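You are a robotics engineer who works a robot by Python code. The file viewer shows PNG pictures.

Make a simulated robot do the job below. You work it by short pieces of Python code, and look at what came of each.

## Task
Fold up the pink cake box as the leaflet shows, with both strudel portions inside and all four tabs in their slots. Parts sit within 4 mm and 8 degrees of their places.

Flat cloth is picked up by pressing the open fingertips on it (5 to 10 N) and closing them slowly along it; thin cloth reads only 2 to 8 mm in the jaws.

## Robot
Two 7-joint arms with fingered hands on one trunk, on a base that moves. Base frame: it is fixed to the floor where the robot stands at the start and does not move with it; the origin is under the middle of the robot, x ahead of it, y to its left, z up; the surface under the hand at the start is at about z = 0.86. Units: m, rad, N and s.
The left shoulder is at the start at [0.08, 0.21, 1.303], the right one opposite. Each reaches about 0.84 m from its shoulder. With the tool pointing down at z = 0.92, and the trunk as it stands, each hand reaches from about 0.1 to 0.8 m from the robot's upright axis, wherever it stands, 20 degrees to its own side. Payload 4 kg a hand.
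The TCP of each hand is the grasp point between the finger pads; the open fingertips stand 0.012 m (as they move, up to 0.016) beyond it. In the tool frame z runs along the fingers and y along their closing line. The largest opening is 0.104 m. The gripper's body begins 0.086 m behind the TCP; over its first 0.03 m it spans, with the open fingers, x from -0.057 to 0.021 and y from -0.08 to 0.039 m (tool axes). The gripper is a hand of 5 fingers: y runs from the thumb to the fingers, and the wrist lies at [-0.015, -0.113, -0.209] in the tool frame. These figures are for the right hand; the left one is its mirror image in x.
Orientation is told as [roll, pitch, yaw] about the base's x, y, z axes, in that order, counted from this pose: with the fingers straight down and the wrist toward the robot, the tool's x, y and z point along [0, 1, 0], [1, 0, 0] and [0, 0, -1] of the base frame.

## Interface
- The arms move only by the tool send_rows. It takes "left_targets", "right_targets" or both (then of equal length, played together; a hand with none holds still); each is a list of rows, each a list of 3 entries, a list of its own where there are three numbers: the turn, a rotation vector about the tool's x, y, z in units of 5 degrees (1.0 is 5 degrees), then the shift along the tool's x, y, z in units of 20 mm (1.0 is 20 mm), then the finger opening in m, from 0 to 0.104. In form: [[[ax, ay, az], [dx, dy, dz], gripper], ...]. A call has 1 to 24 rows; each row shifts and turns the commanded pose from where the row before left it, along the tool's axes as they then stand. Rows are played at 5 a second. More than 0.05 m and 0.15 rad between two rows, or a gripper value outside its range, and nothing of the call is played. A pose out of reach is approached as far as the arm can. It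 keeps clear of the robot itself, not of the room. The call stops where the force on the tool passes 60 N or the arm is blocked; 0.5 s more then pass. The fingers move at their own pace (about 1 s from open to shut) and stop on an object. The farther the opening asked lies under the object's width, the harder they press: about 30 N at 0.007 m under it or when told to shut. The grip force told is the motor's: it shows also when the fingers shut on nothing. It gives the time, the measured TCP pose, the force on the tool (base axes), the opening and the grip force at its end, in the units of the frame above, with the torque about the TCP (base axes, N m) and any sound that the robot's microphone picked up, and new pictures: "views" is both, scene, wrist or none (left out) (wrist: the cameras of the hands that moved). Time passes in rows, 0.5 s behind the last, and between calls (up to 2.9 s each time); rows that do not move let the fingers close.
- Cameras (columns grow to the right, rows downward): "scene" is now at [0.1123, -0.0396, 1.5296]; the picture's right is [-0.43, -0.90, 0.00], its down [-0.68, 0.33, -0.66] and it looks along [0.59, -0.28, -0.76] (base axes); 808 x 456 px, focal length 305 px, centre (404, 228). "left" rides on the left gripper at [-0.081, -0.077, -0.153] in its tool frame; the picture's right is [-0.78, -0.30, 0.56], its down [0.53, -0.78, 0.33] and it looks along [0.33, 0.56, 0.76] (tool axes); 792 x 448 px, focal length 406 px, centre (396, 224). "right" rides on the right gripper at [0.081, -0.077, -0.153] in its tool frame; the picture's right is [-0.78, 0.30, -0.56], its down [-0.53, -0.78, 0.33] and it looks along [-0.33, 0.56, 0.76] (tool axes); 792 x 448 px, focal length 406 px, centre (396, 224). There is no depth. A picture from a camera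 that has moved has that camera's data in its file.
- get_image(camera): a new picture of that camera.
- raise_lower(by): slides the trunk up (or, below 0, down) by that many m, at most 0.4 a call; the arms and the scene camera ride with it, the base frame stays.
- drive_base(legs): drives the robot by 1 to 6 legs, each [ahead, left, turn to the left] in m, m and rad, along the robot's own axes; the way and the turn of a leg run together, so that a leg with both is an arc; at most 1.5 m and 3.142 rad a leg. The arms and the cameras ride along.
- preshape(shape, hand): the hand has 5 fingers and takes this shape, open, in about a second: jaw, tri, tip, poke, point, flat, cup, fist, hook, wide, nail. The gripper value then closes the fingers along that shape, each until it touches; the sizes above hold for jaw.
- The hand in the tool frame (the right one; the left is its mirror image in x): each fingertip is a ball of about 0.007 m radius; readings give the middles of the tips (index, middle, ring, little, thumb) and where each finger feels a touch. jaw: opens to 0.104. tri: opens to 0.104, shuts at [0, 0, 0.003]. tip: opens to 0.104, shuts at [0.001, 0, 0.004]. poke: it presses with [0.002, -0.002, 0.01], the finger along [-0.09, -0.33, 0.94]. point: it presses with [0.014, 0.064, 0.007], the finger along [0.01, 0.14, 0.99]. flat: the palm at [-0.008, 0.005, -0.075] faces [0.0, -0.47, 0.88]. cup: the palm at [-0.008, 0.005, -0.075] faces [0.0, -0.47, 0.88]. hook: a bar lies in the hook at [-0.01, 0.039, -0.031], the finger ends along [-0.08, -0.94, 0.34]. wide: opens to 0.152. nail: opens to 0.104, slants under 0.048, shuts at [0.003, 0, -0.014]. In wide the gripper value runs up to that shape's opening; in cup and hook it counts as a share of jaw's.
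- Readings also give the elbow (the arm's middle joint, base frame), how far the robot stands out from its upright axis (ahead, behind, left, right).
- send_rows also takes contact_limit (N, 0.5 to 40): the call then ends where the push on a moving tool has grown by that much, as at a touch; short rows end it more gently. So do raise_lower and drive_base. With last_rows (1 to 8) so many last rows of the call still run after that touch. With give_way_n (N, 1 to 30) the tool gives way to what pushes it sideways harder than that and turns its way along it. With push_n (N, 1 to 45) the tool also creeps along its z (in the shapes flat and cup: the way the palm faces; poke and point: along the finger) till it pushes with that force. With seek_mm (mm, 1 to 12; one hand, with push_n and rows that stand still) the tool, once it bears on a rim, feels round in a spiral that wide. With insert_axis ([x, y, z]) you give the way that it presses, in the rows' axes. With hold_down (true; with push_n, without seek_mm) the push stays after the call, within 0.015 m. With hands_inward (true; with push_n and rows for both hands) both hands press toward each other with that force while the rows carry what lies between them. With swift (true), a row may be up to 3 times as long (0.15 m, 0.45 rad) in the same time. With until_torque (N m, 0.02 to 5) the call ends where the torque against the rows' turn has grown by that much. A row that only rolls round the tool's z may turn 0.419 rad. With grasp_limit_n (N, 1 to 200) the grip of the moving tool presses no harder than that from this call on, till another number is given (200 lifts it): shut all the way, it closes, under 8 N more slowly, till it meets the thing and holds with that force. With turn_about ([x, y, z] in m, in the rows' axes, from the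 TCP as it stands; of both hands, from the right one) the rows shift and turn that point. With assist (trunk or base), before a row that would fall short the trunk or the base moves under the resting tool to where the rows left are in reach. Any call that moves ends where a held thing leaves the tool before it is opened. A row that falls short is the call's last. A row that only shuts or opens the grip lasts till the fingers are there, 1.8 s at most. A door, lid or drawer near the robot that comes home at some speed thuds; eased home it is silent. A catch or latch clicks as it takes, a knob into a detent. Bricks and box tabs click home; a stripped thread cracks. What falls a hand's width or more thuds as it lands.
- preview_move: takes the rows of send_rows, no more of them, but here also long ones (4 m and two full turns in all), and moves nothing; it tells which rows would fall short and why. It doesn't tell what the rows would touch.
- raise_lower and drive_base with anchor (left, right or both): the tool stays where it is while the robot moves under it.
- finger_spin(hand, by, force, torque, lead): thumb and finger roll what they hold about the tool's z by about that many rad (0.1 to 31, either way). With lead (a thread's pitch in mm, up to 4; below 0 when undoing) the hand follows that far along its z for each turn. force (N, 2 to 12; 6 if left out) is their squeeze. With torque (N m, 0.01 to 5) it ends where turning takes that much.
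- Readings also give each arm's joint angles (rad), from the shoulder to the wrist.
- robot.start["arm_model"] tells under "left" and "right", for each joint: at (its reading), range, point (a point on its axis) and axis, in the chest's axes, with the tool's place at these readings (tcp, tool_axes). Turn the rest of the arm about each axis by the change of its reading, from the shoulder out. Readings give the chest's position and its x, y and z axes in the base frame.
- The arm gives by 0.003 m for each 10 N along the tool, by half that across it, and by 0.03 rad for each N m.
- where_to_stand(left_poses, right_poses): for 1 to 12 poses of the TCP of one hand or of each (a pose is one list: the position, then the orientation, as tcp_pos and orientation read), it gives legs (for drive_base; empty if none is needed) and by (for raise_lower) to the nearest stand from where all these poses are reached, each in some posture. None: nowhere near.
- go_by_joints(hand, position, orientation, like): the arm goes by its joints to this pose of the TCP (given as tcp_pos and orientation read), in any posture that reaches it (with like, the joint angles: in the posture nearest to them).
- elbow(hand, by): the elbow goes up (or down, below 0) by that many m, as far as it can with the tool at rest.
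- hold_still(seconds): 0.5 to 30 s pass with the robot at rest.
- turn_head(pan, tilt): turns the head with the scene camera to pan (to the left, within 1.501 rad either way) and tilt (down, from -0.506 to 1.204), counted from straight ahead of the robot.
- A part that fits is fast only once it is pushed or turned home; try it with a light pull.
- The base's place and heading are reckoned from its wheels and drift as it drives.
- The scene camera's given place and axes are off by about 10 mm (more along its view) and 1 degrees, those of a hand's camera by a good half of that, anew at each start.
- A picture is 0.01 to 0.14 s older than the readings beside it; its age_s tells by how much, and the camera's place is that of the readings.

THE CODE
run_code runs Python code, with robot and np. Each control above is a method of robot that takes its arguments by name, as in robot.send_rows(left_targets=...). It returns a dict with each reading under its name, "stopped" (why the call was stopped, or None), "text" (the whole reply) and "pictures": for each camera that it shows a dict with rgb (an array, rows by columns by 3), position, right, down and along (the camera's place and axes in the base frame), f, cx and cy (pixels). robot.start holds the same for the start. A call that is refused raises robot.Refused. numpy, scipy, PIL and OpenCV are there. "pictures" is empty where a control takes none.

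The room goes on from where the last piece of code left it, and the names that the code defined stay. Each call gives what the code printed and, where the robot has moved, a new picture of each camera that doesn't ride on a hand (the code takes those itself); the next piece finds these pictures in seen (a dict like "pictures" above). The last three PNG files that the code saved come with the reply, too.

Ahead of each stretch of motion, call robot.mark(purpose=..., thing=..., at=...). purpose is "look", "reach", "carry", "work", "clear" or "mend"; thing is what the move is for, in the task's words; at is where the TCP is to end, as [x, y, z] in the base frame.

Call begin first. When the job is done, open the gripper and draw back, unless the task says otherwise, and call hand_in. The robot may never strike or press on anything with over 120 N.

Request:
begin()

```text
The code runs in /workdir/runs/start0.
clock: 0.0
left_tcp_pos: [0.5108, -0.011, 1.1106]
left_orientation: [0.002, 0.001, 0.0]
left_wrist_force: [0.0, 0.7, 0.3]
left_torque: [0.0, -0.02, -0.01]
left_width: 0.1036
left_gripper_force: 0.1
left_shape: jaw
left_fingertips: [[-0.0055, 0.0575, 0.0024], [0.0107, 0.0587, 0.0041], [0.0281, 0.0593, 0.0004], [0.0426, 0.057, -0.0187], [-0.0002, -0.059, 0.0017]]
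left_joint angles: [-0.625, 0.792, 0.065, 1.66, -0.393, -1.855, 0.339]
left_elbow: [0.2405, 0.0906, 1.0763]
right_tcp_pos: [0.3368, -0.3277, 1.0519]
right_orientation: [0.002, 0.002, 0.001]
right_wrist_force: [0.2, 0.4, 0.3]
right_torque: [0.0, 0.0, 0.03]
right_width: 0.1037
right_gripper_force: 0.0
right_shape: jaw
right_fingertips: [[0.0058, 0.0583, 0.0028], [-0.0112, 0.0587, 0.0049], [-0.0278, 0.0592, -0.0003], [-0.043, 0.0572, -0.0198], [0.0, -0.0596, 0.0016]]
right_joint angles: [0.471, 0.202, 0.298, 2.342, 0.421, -2.012, -0.492]
right_elbow: [0.1195, -0.2251, 1.0057]
trunk travel left (down, up): [-0.678, 0.162]
robot x, y, heading: [0.002, 0.0008, 0.003]
stands out: [0.586, 0.27, 0.299, 0.39]
chest position: [0.0028, -0.0011, 1.3037]
chest axes: [[1.0, 0.0, -0.002], [0.0, 1.0, 0.0009], [0.002, -0.0009, 1.0]]
head pan, tilt: [-0.45, 0.853]
at 0 s; pictures: scene
```

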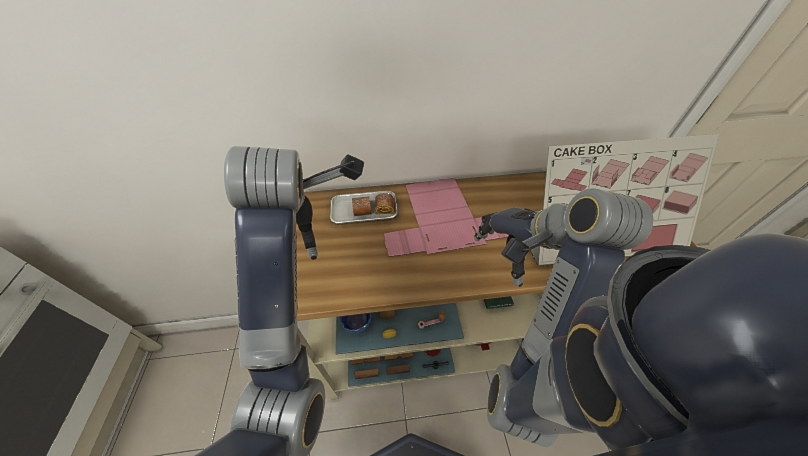

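```python
from PIL import Image
import json
def save(p,name,scale=1,crop=None):
    im=Image.fromarray(p['rgb'])
    if crop: im=im.crop(crop)
    if scale!=1: im=im.resize((int(im.width*scale),int(im.height*scale)),Image.LANCZOS)
    im.save(name)
print(robot.start.keys())
S0=robot.get_image(camera='scene'); print(S0.keys())
pl=robot.get_image(camera='left')['pictures']['left']
pr=robot.get_image(camera='right')['pictures']['right']
ps=S0['pictures']['scene']
for p in (ps,pl,pr): print({k:v for k,v in p.items() if k!='rgb'})
save(ps,'s.png',4,(320,120,730,290)); save(pl,'l.png',2); save(pr,'r.png',2)
print(robot.start['arm_model'])
```

```text
dict_keys(['stopped', 'text', 'clock', 'left_tcp_pos', 'left_orientation', 'left_wrist_force', 'left_torque', 'left_width', 'left_gripper_force', 'left_shape', 'left_fingertips', 'left_joint angles', 'left_elbow', 'right_tcp_pos', 'right_orientation', 'right_wrist_force', 'right_torque', 'right_width', 'right_gripper_force', 'right_shape', 'right_fingertips', 'right_joint angles', 'right_elbow', 'trunk travel left (down, up)', 'robot x, y, heading', 'stands out', 'chest position', 'chest axes', 'head pan, tilt', 'pictures', 'arm_model'])
dict_keys(['stopped', 'text', 'taken', 'pictures'])
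{'position': array([ 0.1123, -0.0396,  1.5296]), 'right': array([-4.345e-01, -9.007e-01,  1.000e-04]), 'down': array([-0.6801,  0.328 , -0.6556]), 'along': array([ 0.5905, -0.2849, -0.7551]), 'f': 305.1, 'cx': 404.0, 'cy': 228.0, 'age_s': 0.044}
{'position': array([ 0.434 , -0.0921,  1.2628]), 'right': array([-0.2953, -0.7752, -0.5584]), 'down': array([-0.777 ,  0.5349, -0.3318]), 'along': array([ 0.556 ,  0.336 , -0.7602]), 'f': 405.7, 'cx': 396.0, 'cy': 224.0, 'age_s': 0.045}
{'position': array([ 0.2597, -0.2458,  1.205 ]), 'right': array([ 0.2961, -0.7778,  0.5544]), 'down': array([-0.7769, -0.5338, -0.334 ]), 'along': array([ 0.5557, -0.3318, -0.7623]), 'f': 405.7, 'cx': 396.0, 'cy': 224.0, 'age_s': 0.046}
{'left': {'at': [-0.6257, 0.7922, 0.0651, 1.65911, -0.39218, -1.85546, 0.33947], 'range': [[-1.8675, 1.8675], [-1.15192, 2.16421], [-2.56563, 2.56563], [0.03491, 2.56563], [-2.86234, 2.86234], [-2.00713, 2.00713], [-3.00197, 3.00197]], 'point': [[0.0772, 0.2113, 0.0701], [0.0773, 0.2112, 0.0001], [0.1294, 0.1736, -0.063], [0.2388, 0.0931, -0.2244], [0.2791, 0.0714, -0.1377], [0.3916, 0.0064, 0.0196], [0.4339, 0.0063, -0.0362]], 'axis': [[-0.002, 0.0009, 1.0], [-0.5856, -0.8106, -0.0005], [-0.5785, 0.4176, 0.7007], [-0.5475, -0.8356, 0.046], [-0.5514, 0.3189, -0.7709], [-0.2654, -0.9431, -0.2003], [-0.6042, 0.0008, 0.7968]], 'slides': [False, False, False, False, False, False, False], 'tcp': [0.5057, -0.0088, -0.1893], 'tool_axes': [[0.0001, 1.0, -0.0009], [1.0, -0.0001, 0.003], [0.003, -0.0009, -1.0]]}, 'right': {'at': [0.47176, 0.20159, 0.29758, 2.34258, 0.42115, -2.01202, -0.49306], 'range': [[-1.8675, 1.8675], [-1.15192, 2.16421], [-2.56563, 2.56563], [0.03491, 2.56563], [-2.86234, 2.86234], [-2.00713, 2.00713], [-3.00197, 3.00197]], 'point': [[0.0772, -0.2087,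 0.0704], [0.0773, -0.2088, 0.0004], [0.0936, -0.2171, -0.0877], [0.1174, -0.2226, -0.2972], [0.1412, -0.2528, -0.207], [0.218, -0.3402, -0.0394], [0.2603, -0.3402, -0.0952]], 'axis': [[0.002, -0.0009, -1.0], [-0.4544, -0.8908, -0.0001], [0.1804, -0.0919, -0.9793], [-0.6902, -0.7212, -0.0595], [0.3764, -0.428, 0.8216], [-0.3773, -0.8808, -0.286], [0.6043, -0.0002, -0.7967]], 'slides': [False, False, False, False, False, False, False], 'tcp': [0.3321, -0.3252, -0.2482], 'tool_axes': [[0.0003, 1.0, -0.0001], [1.0, -0.0003, 0.0032], [0.0032, -0.0001, -1.0]]}}
at 0 s; pictures: s.png, l.png, r.png
```

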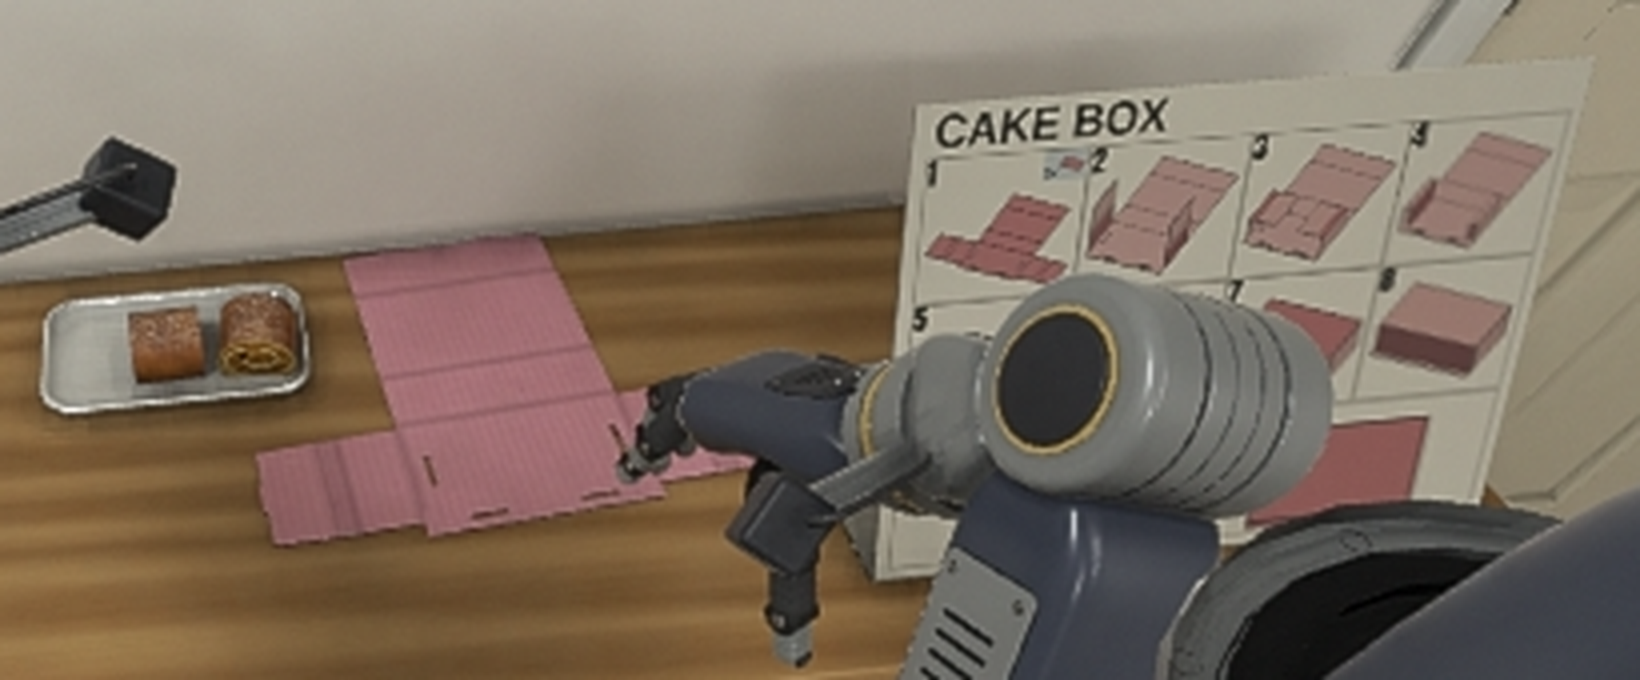

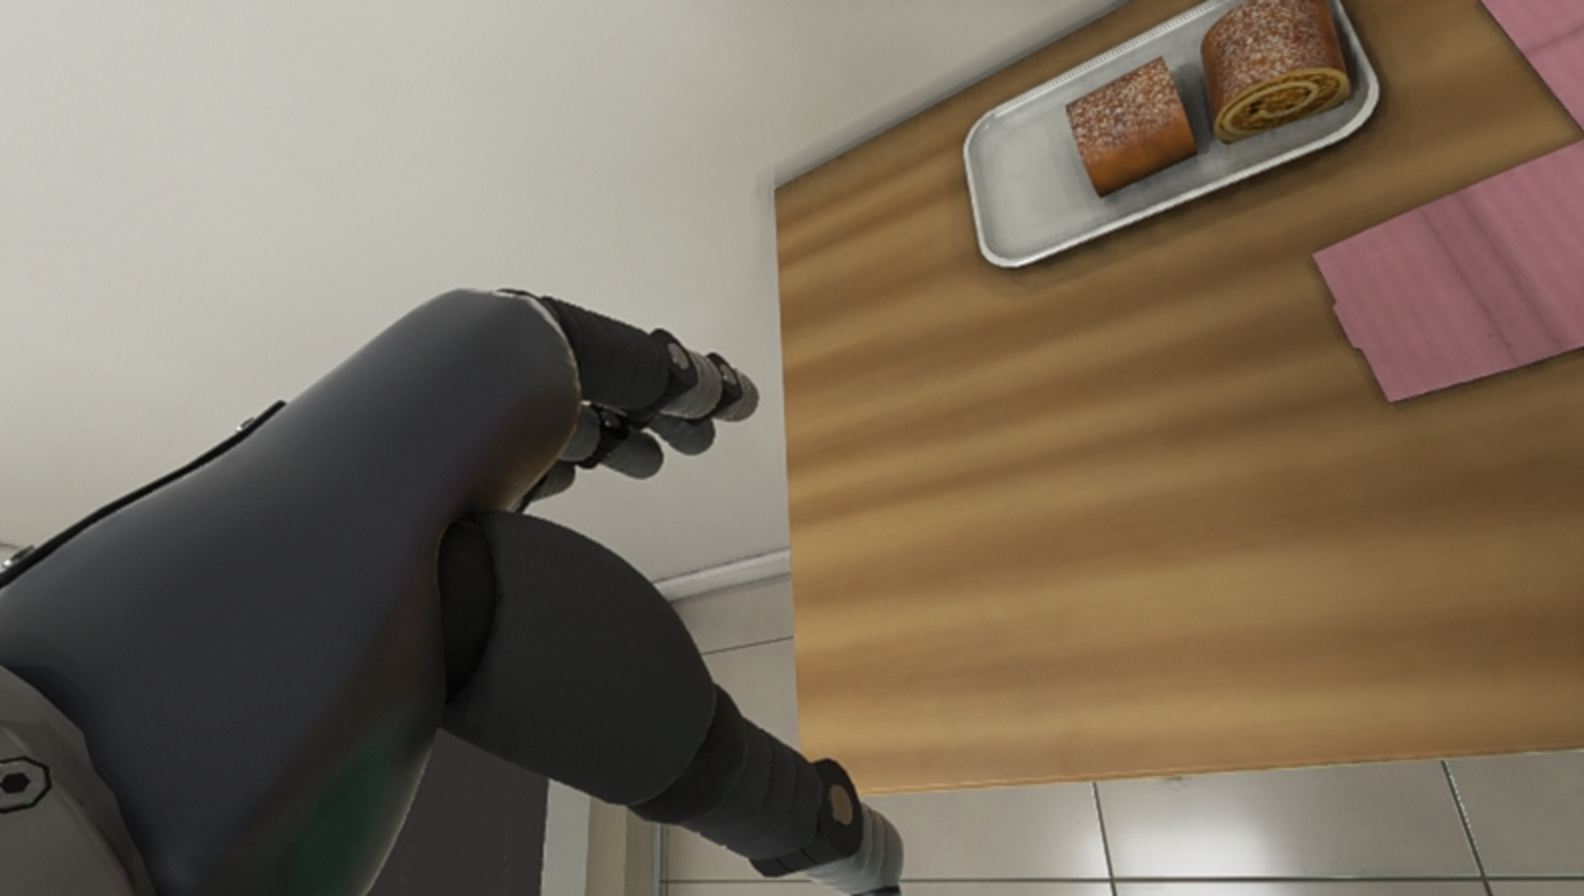

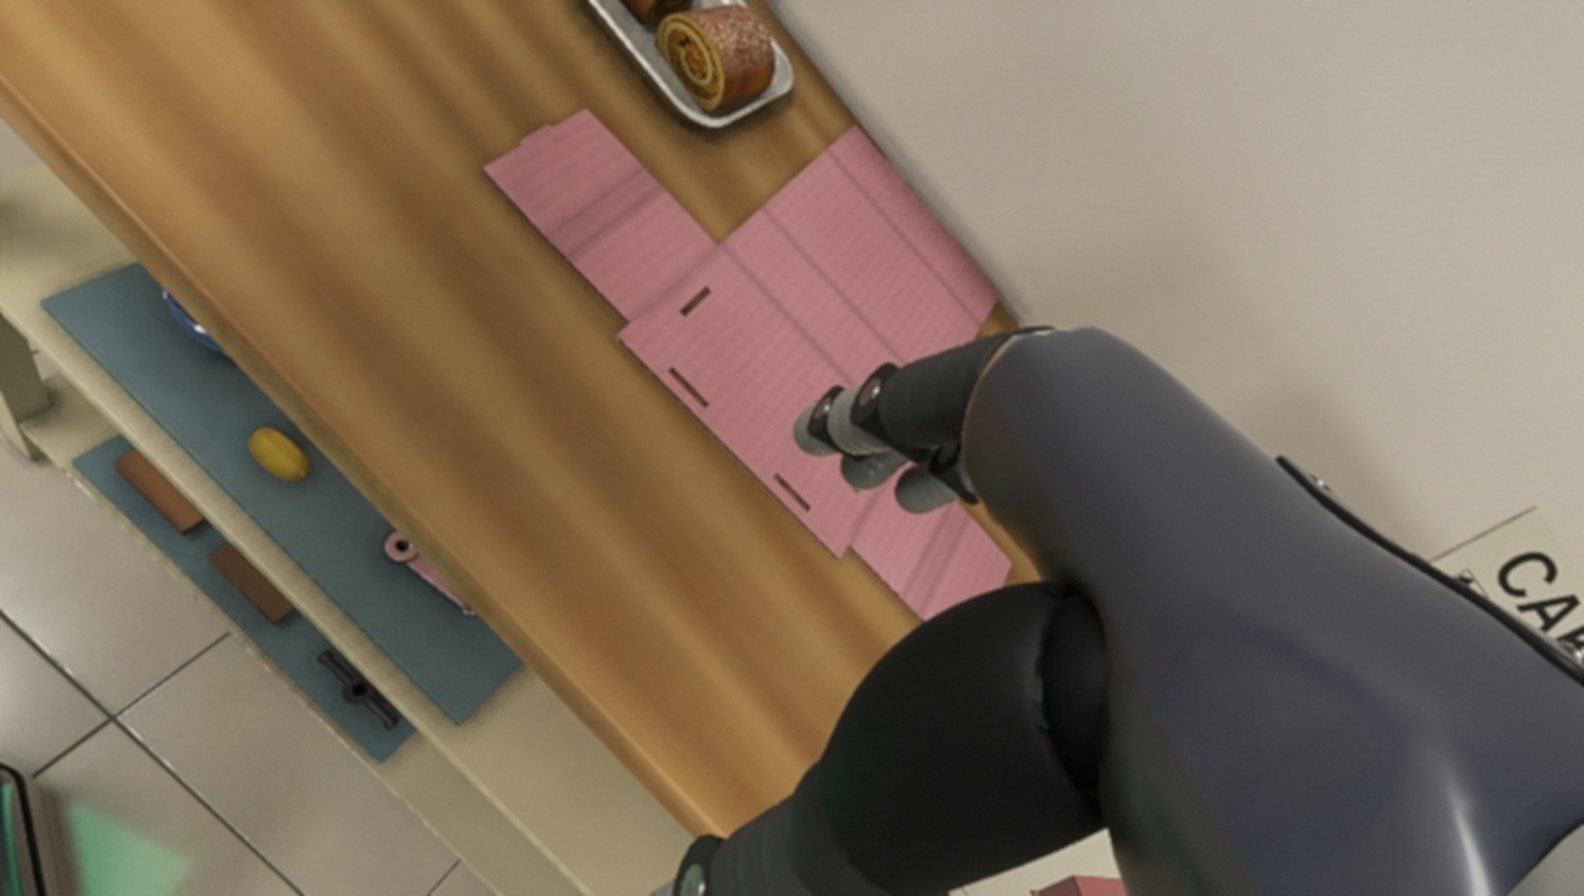

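```python
import cv2
np.set_printoptions(precision=4,suppress=True)
def ray(p,u,v):
    d=p['along']+p['right']*(u-p['cx'])/p['f']+p['down']*(v-p['cy'])/p['f']
    return np.array(p['position']),d/np.linalg.norm(d)
def onz(p,u,v,z=0.86):
    o,d=ray(p,u,v); return o+d*(z-o[2])/d[2]
def proj(p,P):
    q=np.array(P)-p['position']; z=q@p['along']
    return np.array([p['cx']+p['f']*(q@p['right'])/z, p['cy']+p['f']*(q@p['down'])/z])
def tri(*obs):
    A=np.zeros((3,3));b=np.zeros(3)
    for p,u,v in obs:
        o,d=ray(p,u,v);M=np.eye(3)-np.outer(d,d);A+=M;b+=M@o
    X=np.linalg.solve(A,b)
    return X,[float(np.linalg.norm(np.cross(X-ray(*o)[0],ray(*o)[1]))) for o in obs]
def sc(u,v): return (320+u/4,120+v/4)
for n,s,r in [('leftflap far',(257,453),(587,109)),('leftflap near',(274,545),(484,167)),('base nearleft',(429,536),(618,335)),('base nearright',(665,497),(841,558)),('lid far left',(344,261),(858,124)),('lid far right',(541,236),(1000,298)),('base farleft',(398,429),(719,244))]:
    print(n,tri((ps,*sc(*s)),(pr,r[0]/2,r[1]/2)),onz(ps,*sc(*s)),onz(pr,r[0]/2,r[1]/2))
print(tri((pl,1313/2,256/2),(pr,587/2,109/2)),tri((pl,1392/2,402/2),(pr,484/2,167/2)))
for n,uv in [('table front1',(300,318)),('front2',(540,292)),('back1',(305,193)),('back2',(545,172)),('leaflet bl',(539,265))]:
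    print(n,onz(ps,*uv))
def topview(p,c,yaw,w,h,res=0.0005,z=0.86):
    # picture up = direction yaw
    ex=np.array([np.cos(yaw),np.sin(yaw),0]);ey=np.array([-np.sin(yaw),np.cos(yaw),0])
    W=int(w/res);H=int(h/res)
    uu,vv=np.meshgrid(np.arange(W),np.arange(H))
    P=np.array([c[0],c[1],z])+(H/2-vv)[...,None]*res*ex+(W/2-uu)[...,None]*res*ey
    q=P-p['position'];zz=q@p['along']
    mu=p['cx']+p['f']*(q@p['right'])/zz-0.5;mv=p['cy']+p['f']*(q@p['down'])/zz-0.5
    return cv2.remap(p['rgb'],mu.astype(np.float32),mv.astype(np.float32),cv2.INTER_CUBIC)
Image.fromarray(topview(pr,(0.6,-0.4),-0.36,0.7,0.5)).save('a.png')
Image.fromarray(topview(ps,(0.6,-0.4),-0.36,0.7,0.5)).save('b.png')
save(ps,'s.png',8,(535,130,725,275))
```

```text
leftflap far (array([ 0.599 , -0.2146,  0.8982]), [0.011625765524119503, 0.011625765524119562]) [ 0.6426 -0.2326  0.86  ] [ 0.624  -0.2061  0.86  ]
leftflap near (array([ 0.5224, -0.1955,  0.9039]), [0.009931553416833458, 0.009931553416833404]) [ 0.5634 -0.211   0.86  ] [ 0.5464 -0.1861  0.86  ]
base nearleft (array([ 0.4781, -0.2803,  0.9177]), [0.009857396303498765, 0.009857396303498862]) [ 0.5247 -0.3084  0.86  ] [ 0.5079 -0.2833  0.86  ]
base nearright (array([ 0.4122, -0.3918,  0.9697]), [0.010403037293898335, 0.010403037293898434]) [ 0.4828 -0.4721  0.86  ] [ 0.4684 -0.4469  0.86  ]
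lid far left (array([ 0.7711, -0.3578,  0.8792]), [0.011574687116822451, 0.011574687116822784]) [ 0.8018 -0.3796  0.86  ] [ 0.7856 -0.3533  0.86  ]
lid far right (array([ 0.7619, -0.5361,  0.8498]), [0.012003515127727238, 0.012003515127727266]) [ 0.7581 -0.5434  0.86  ] [ 0.7386 -0.513   0.86  ]
base farleft (array([ 0.5739, -0.3059,  0.9033]), [0.011614240804621022, 0.011614240804620975]) [ 0.6189 -0.3342  0.86  ] [ 0.6029 -0.3063  0.86  ]
(array([ 0.6567, -0.2065,  0.8341]), [0.005227205288952944, 0.005227205288953073]) (array([ 0.5706, -0.186 ,  0.8372]), [0.005850818271080021, 0.0058508182710801425])
table front1 [0.4921 0.0443 0.86  ]
front2 [ 0.303  -0.5029  0.86  ]
back1 [ 0.9095 -0.0694  0.86  ]
back2 [ 0.6551 -0.8428  0.86  ]
leaflet bl [ 0.3657 -0.556   0.86  ]
at 0 s; pictures: a.png, b.png, s.png
```

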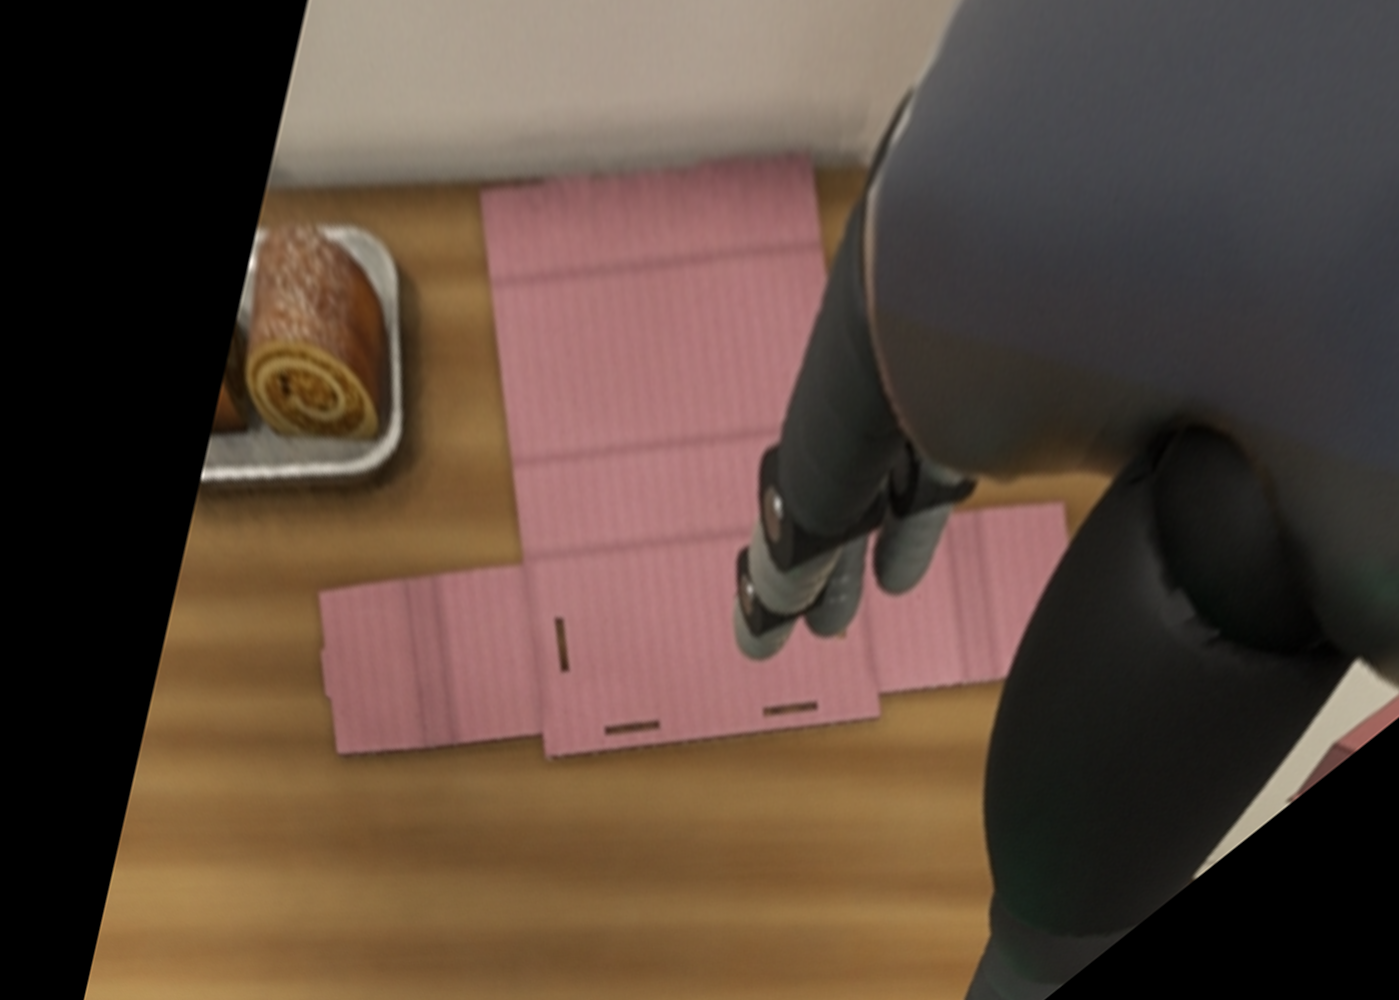

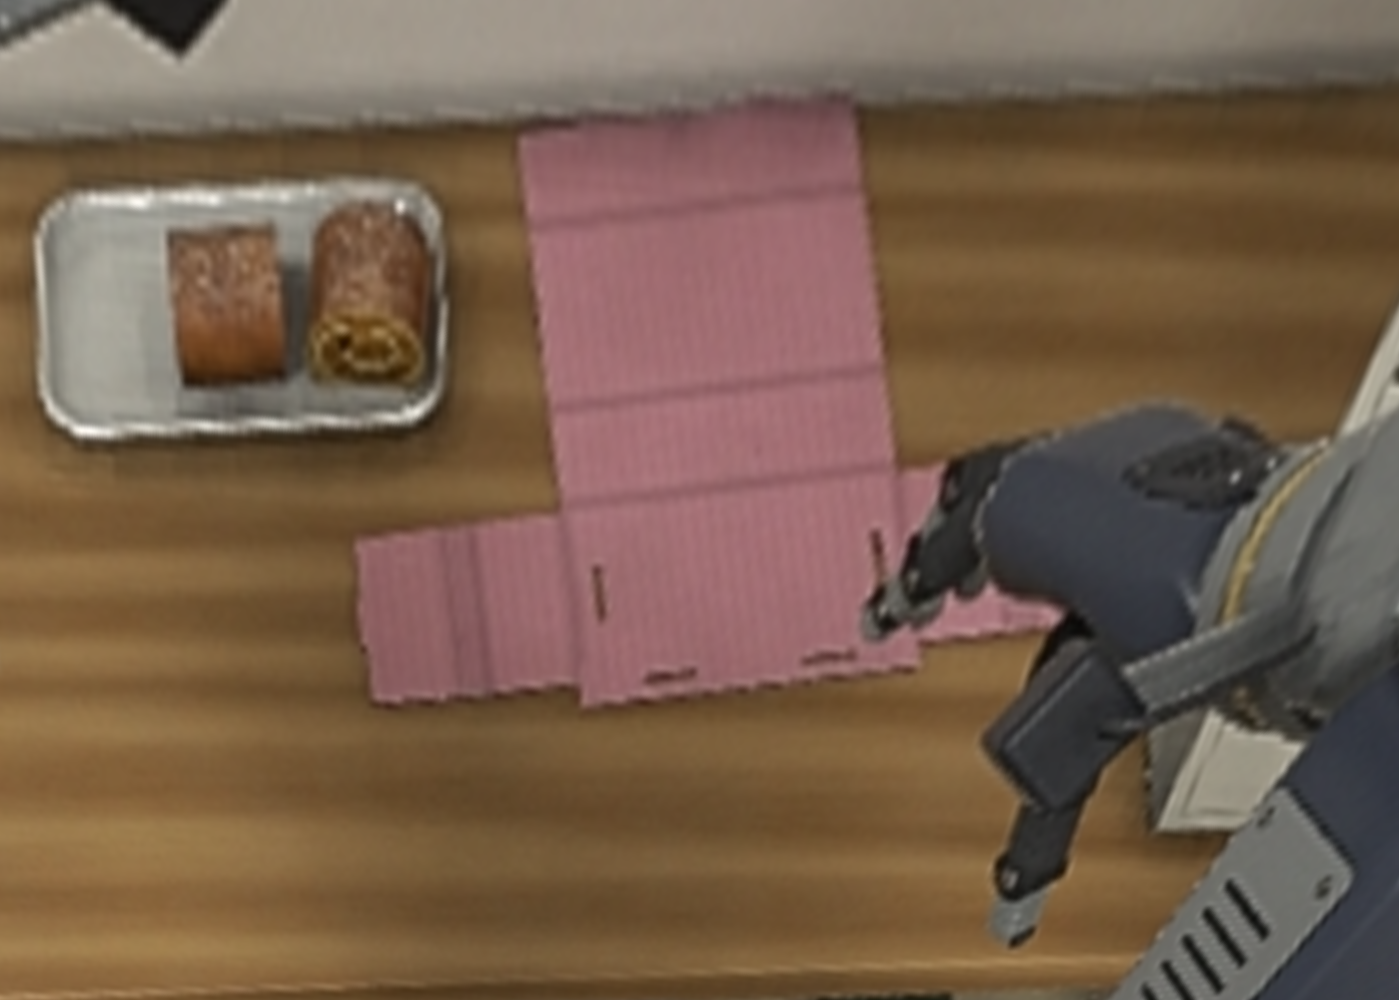

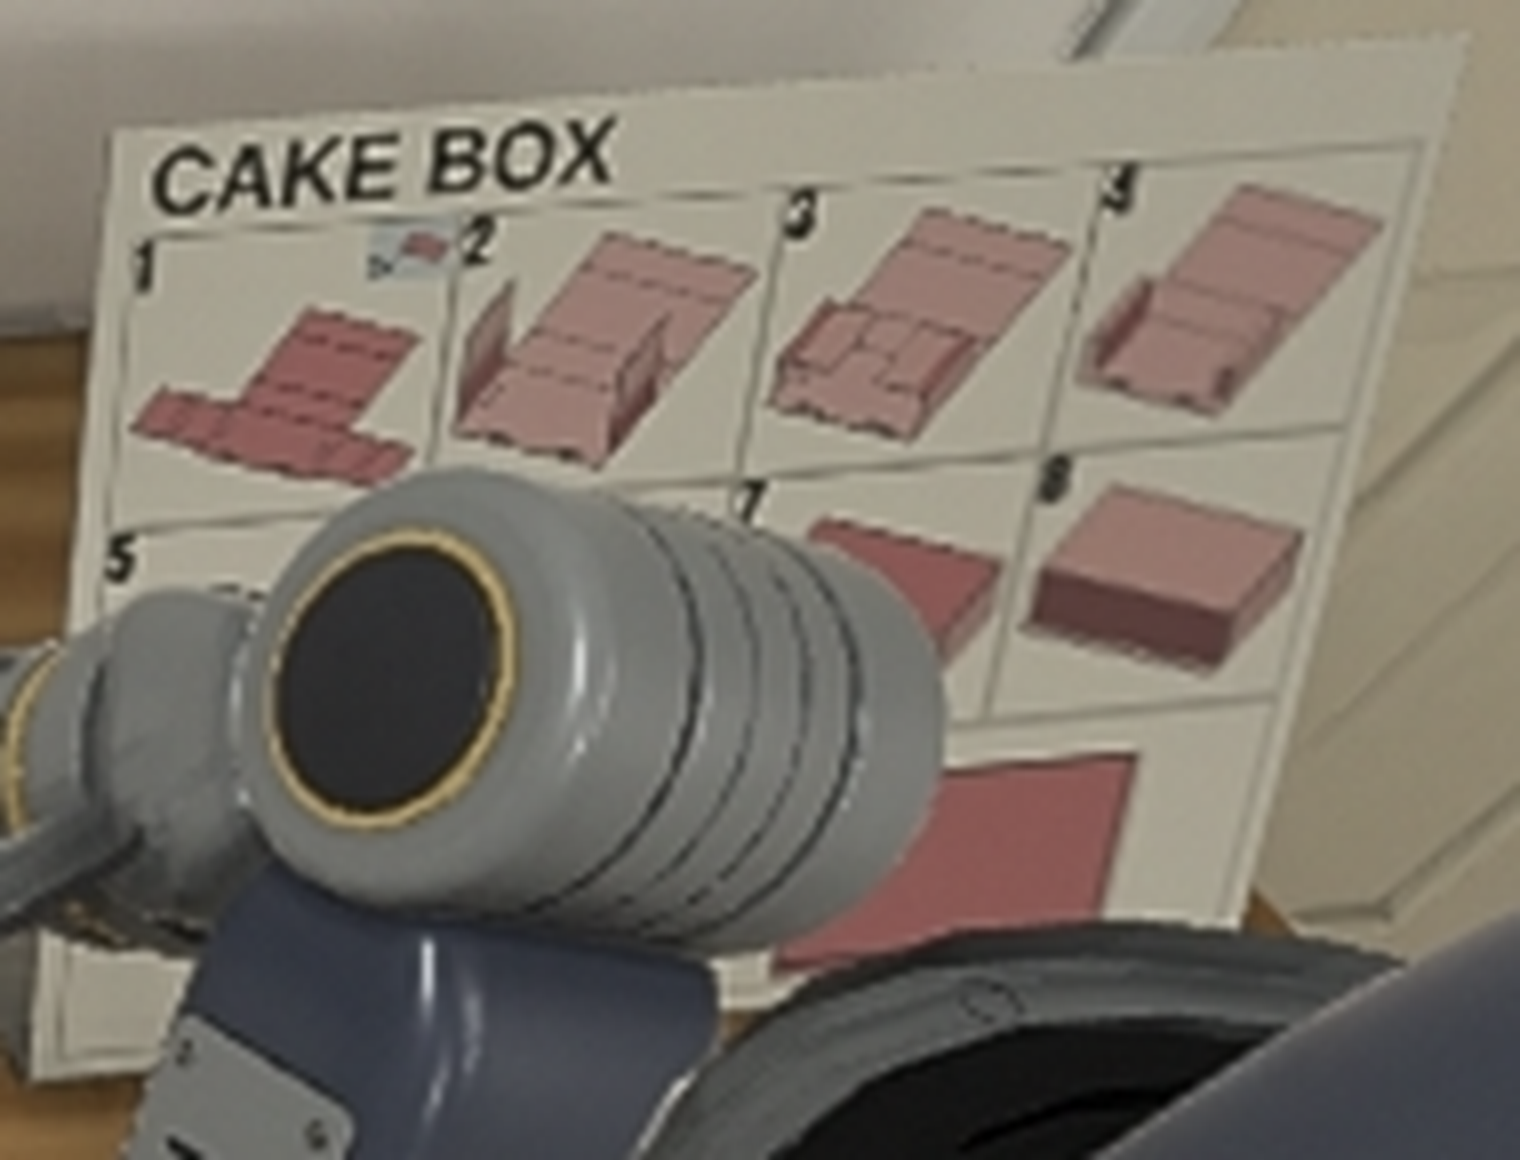

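```python
from scipy.spatial.transform import Rotation as Rot
from scipy.optimize import least_squares
R0=np.array([[0,1,0],[1,0,0],[0,0,-1.]])
def o2R(o): return Rot.from_euler('xyz',o).as_matrix()@R0
def R2o(R): return Rot.from_matrix(R@R0.T).as_euler('xyz')
AM=robot.start['arm_model']
def fk(h,q,full=False):
    m=AM[h];R=np.eye(3);t=np.zeros(3);pts=[]
    for i in range(7):
        a=np.array(m['axis'][i]);a=a/np.linalg.norm(a);p=np.array(m['point'][i])
        pts.append(R@p+t)
        Ri=Rot.from_rotvec(a*(q[i]-m['at'][i])).as_matrix()
        t=R@(p-Ri@p)+t;R=R@Ri
    P=R@np.array(m['tcp'])+t;Rt=R@np.array(m['tool_axes']).T
    return (P,Rt,pts) if full else (P,Rt)
print(fk('left',AM['left']['at']))
for h in ('left','right'):
    P=np.array(AM[h]['point']);print(np.linalg.norm(P[3]-P[1]),np.linalg.norm(P[5]-P[3]),P[5]-AM[h]['tcp'])
print('leaflet TL',tri((ps,549.3,146.2),(pr,1535/2,508/2)))
print('BL',onz(ps,538.9,265.2),'BR',onz(ps,687,254))
for z in (1.05,1.1,1.15,1.2): print(z,onz(ps,549.3,146.2,z),onz(ps,718.3,134.3,z))
print(robot.start['text'])
save(pl,'l.png',5,(620,40,792,220)); save(pr,'r.png',5,(230,40,520,300))
```

```text
(array([ 0.5057, -0.0088, -0.1893]), array([[ 0.0001,  1.    ,  0.003 ],
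       [ 1.    , -0.0001, -0.0009],
       [-0.0009,  0.003 , -1.    ]]))
0.30071599558387313 0.30066714153694946 [-0.1141  0.0152  0.2089]
0.30060640379073766 0.30068415322394365 [-0.1141 -0.015   0.2088]
leaflet TL (array([ 0.5251, -0.622 ,  1.1082]), [0.001415524569637356, 0.0014155245696375223])
BL [ 0.3653 -0.5554  0.86  ] BR [ 0.2193 -0.9417  0.86  ]
1.05 [ 0.5808 -0.7034  1.05  ] [ 0.417  -1.1774  1.05  ]
1.1 [ 0.532  -0.6342  1.1   ] [ 0.3852 -1.0588  1.1   ]
1.15 [ 0.4831 -0.565   1.15  ] [ 0.3535 -0.9402  1.15  ]
1.2 [ 0.4343 -0.4958  1.2   ] [ 0.3217 -0.8215  1.2   ]
clock: 0.0
left_tcp_pos: [0.5108, -0.011, 1.1106]
left_orientation: [0.002, 0.001, 0.0]
left_wrist_force: [0.0, 0.7, 0.3]
left_torque: [0.0, -0.02, -0.01]
left_width: 0.1036
left_gripper_force: 0.1
left_shape: jaw
left_fingertips: [[-0.0055, 0.0575, 0.0024], [0.0107, 0.0587, 0.0041], [0.0281, 0.0593, 0.0004], [0.0426, 0.057, -0.0187], [-0.0002, -0.059, 0.0017]]
left_joint angles: [-0.625, 0.792, 0.065, 1.66, -0.393, -1.855, 0.339]
left_elbow: [0.2405, 0.0906, 1.0763]
right_tcp_pos: [0.3368, -0.3277, 1.0519]
right_orientation: [0.002, 0.002, 0.001]
right_wrist_force: [0.2, 0.4, 0.3]
right_torque: [0.0, 0.0, 0.03]
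right_width: 0.1037
right_gripper_force: 0.0
right_shape: jaw
right_fingertips: [[0.0058, 0.0583, 0.0028], [-0.0112, 0.0587, 0.0049], [-0.0278, 0.0592, -0.0003], [-0.043, 0.0572, -0.0198], [0.0, -0.0596, 0.0016]]
right_joint angles: [0.471, 0.202, 0.298, 2.342, 0.421, -2.012, -0.492]
right_elbow: [0.1195, -0.2251, 1.0057]
trunk travel left (down, up): [-0.678, 0.162]
robot x, y, heading: [0.002, 0.0008, 0.003]
stands out: [0.586, 0.27, 0.299, 0.39]
chest position: [0.0028, -0.0011, 1.3037]
chest axes: [[1.0, 0.0, -0.002], [0.0, 1.0, 0.0009], [0.002, -0.0009, 1.0]]
head pan, tilt: [-0.45, 0.853]
at 0 s; pictures: l.png, r.png
```

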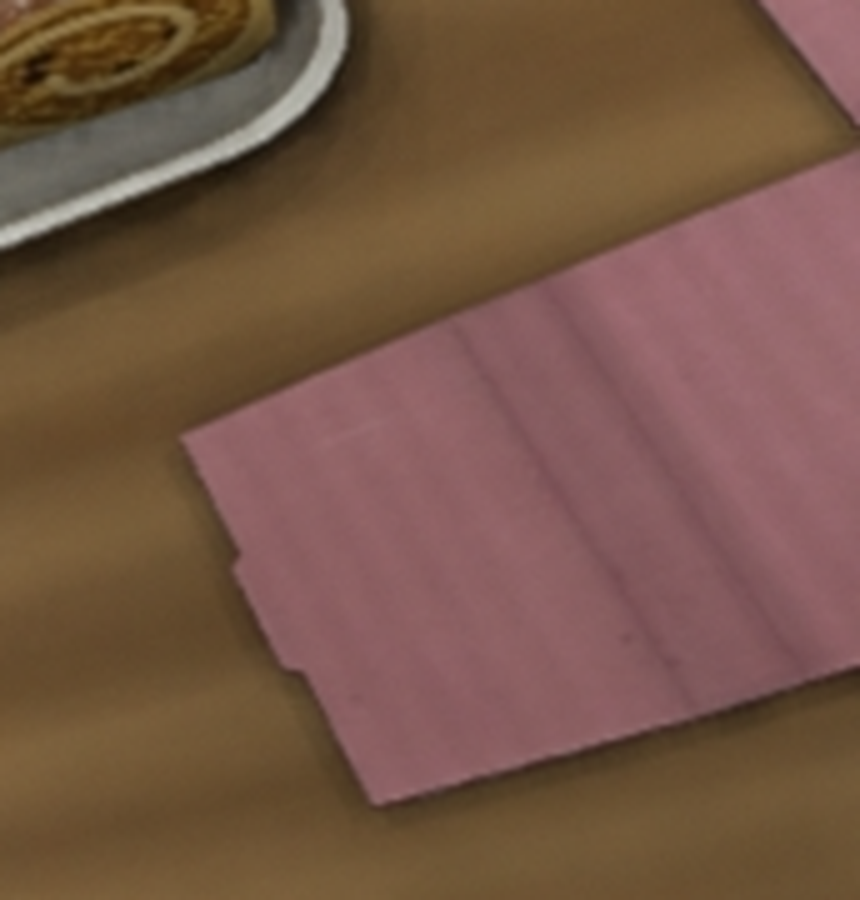

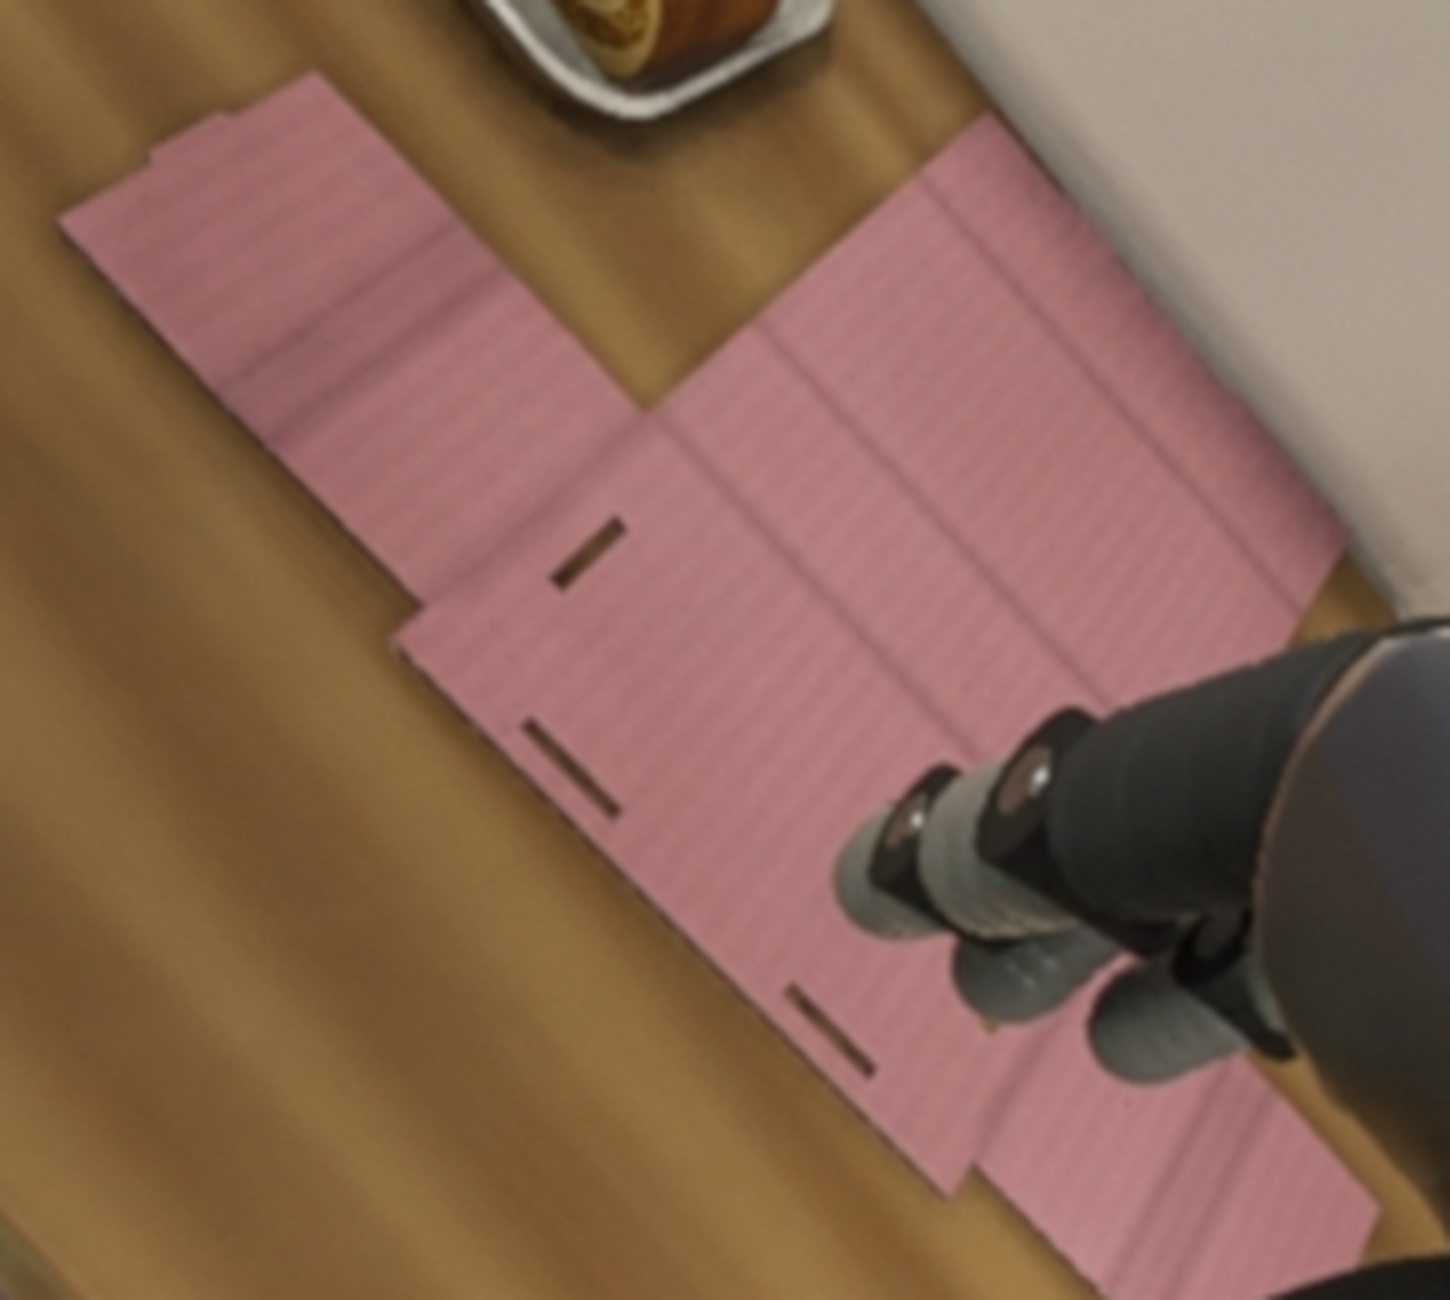

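```python
print(onz(pr,0,40),onz(pr,350,417.5),onz(pl,440,397),onz(pl,790,376))
robot.mark(purpose="reach",thing="cake box",at=[0.52,-0.39,1.11])
r=robot.drive_base(legs=[[0.052,-0.254,-0.248]])
print(r['text'])
ps1=r['pictures']['scene']
pl1=robot.get_image(camera='left')['pictures']['left']
pr1=robot.get_image(camera='right')['pictures']['right']
save(pl1,'l.png',2); save(pr1,'r.png',2); save(ps1,'s.png',2)
```

```text
[ 0.4451 -0.0453  0.86  ] [ 0.3128 -0.4204  0.86  ] [0.5146 0.1088 0.86  ] [ 0.4278 -0.1532  0.86  ]
clock: 2.4
left_tcp_pos: [0.515, -0.3892, 1.1107]
left_orientation: [0.004, 0.001, -0.248]
left_wrist_force: [-0.3, -0.5, 0.2]
left_torque: [0.02, -0.01, 0.01]
left_width: 0.1036
left_gripper_force: 0.1
left_shape: jaw
left_fingertips: [[-0.0055, 0.0575, 0.0024], [0.0107, 0.0587, 0.0041], [0.0281, 0.0593, 0.0004], [0.0426, 0.057, -0.0187], [-0.0002, -0.059, 0.0017]]
left_joint angles: [-0.627, 0.794, 0.065, 1.656, -0.393, -1.857, 0.339]
left_elbow: [0.2788, -0.2219, 1.0773]
right_tcp_pos: [0.2697, -0.6544, 1.0504]
right_orientation: [0.003, 0.002, -0.246]
right_wrist_force: [0.5, -0.3, 0.1]
right_torque: [0.02, 0.0, 0.04]
right_width: 0.1037
right_gripper_force: 0.0
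right_shape: jaw
right_fingertips: [[0.0058, 0.0583, 0.0028], [-0.0112, 0.0587, 0.0049], [-0.0278, 0.0592, -0.0003], [-0.043, 0.0572, -0.0198], [0.0, -0.0596, 0.0016]]
right_joint angles: [0.471, 0.204, 0.297, 2.34, 0.421, -2.014, -0.492]
right_elbow: [0.0856, -0.499, 1.0035]
trunk travel left (down, up): [-0.678, 0.162]
robot x, y, heading: [0.0217, -0.2543, -0.248]
stands out: [0.587, 0.27, 0.298, 0.392]
chest position: [0.0249, -0.2571, 1.3032]
chest axes: [[0.9699, -0.2433, -0.0022], [0.2433, 0.9699, 0.002], [0.0017, -0.0025, 1.0]]
head pan, tilt: [-0.45, 0.853]
at 2 s; pictures: scene, l.png, r.png, s.png
```

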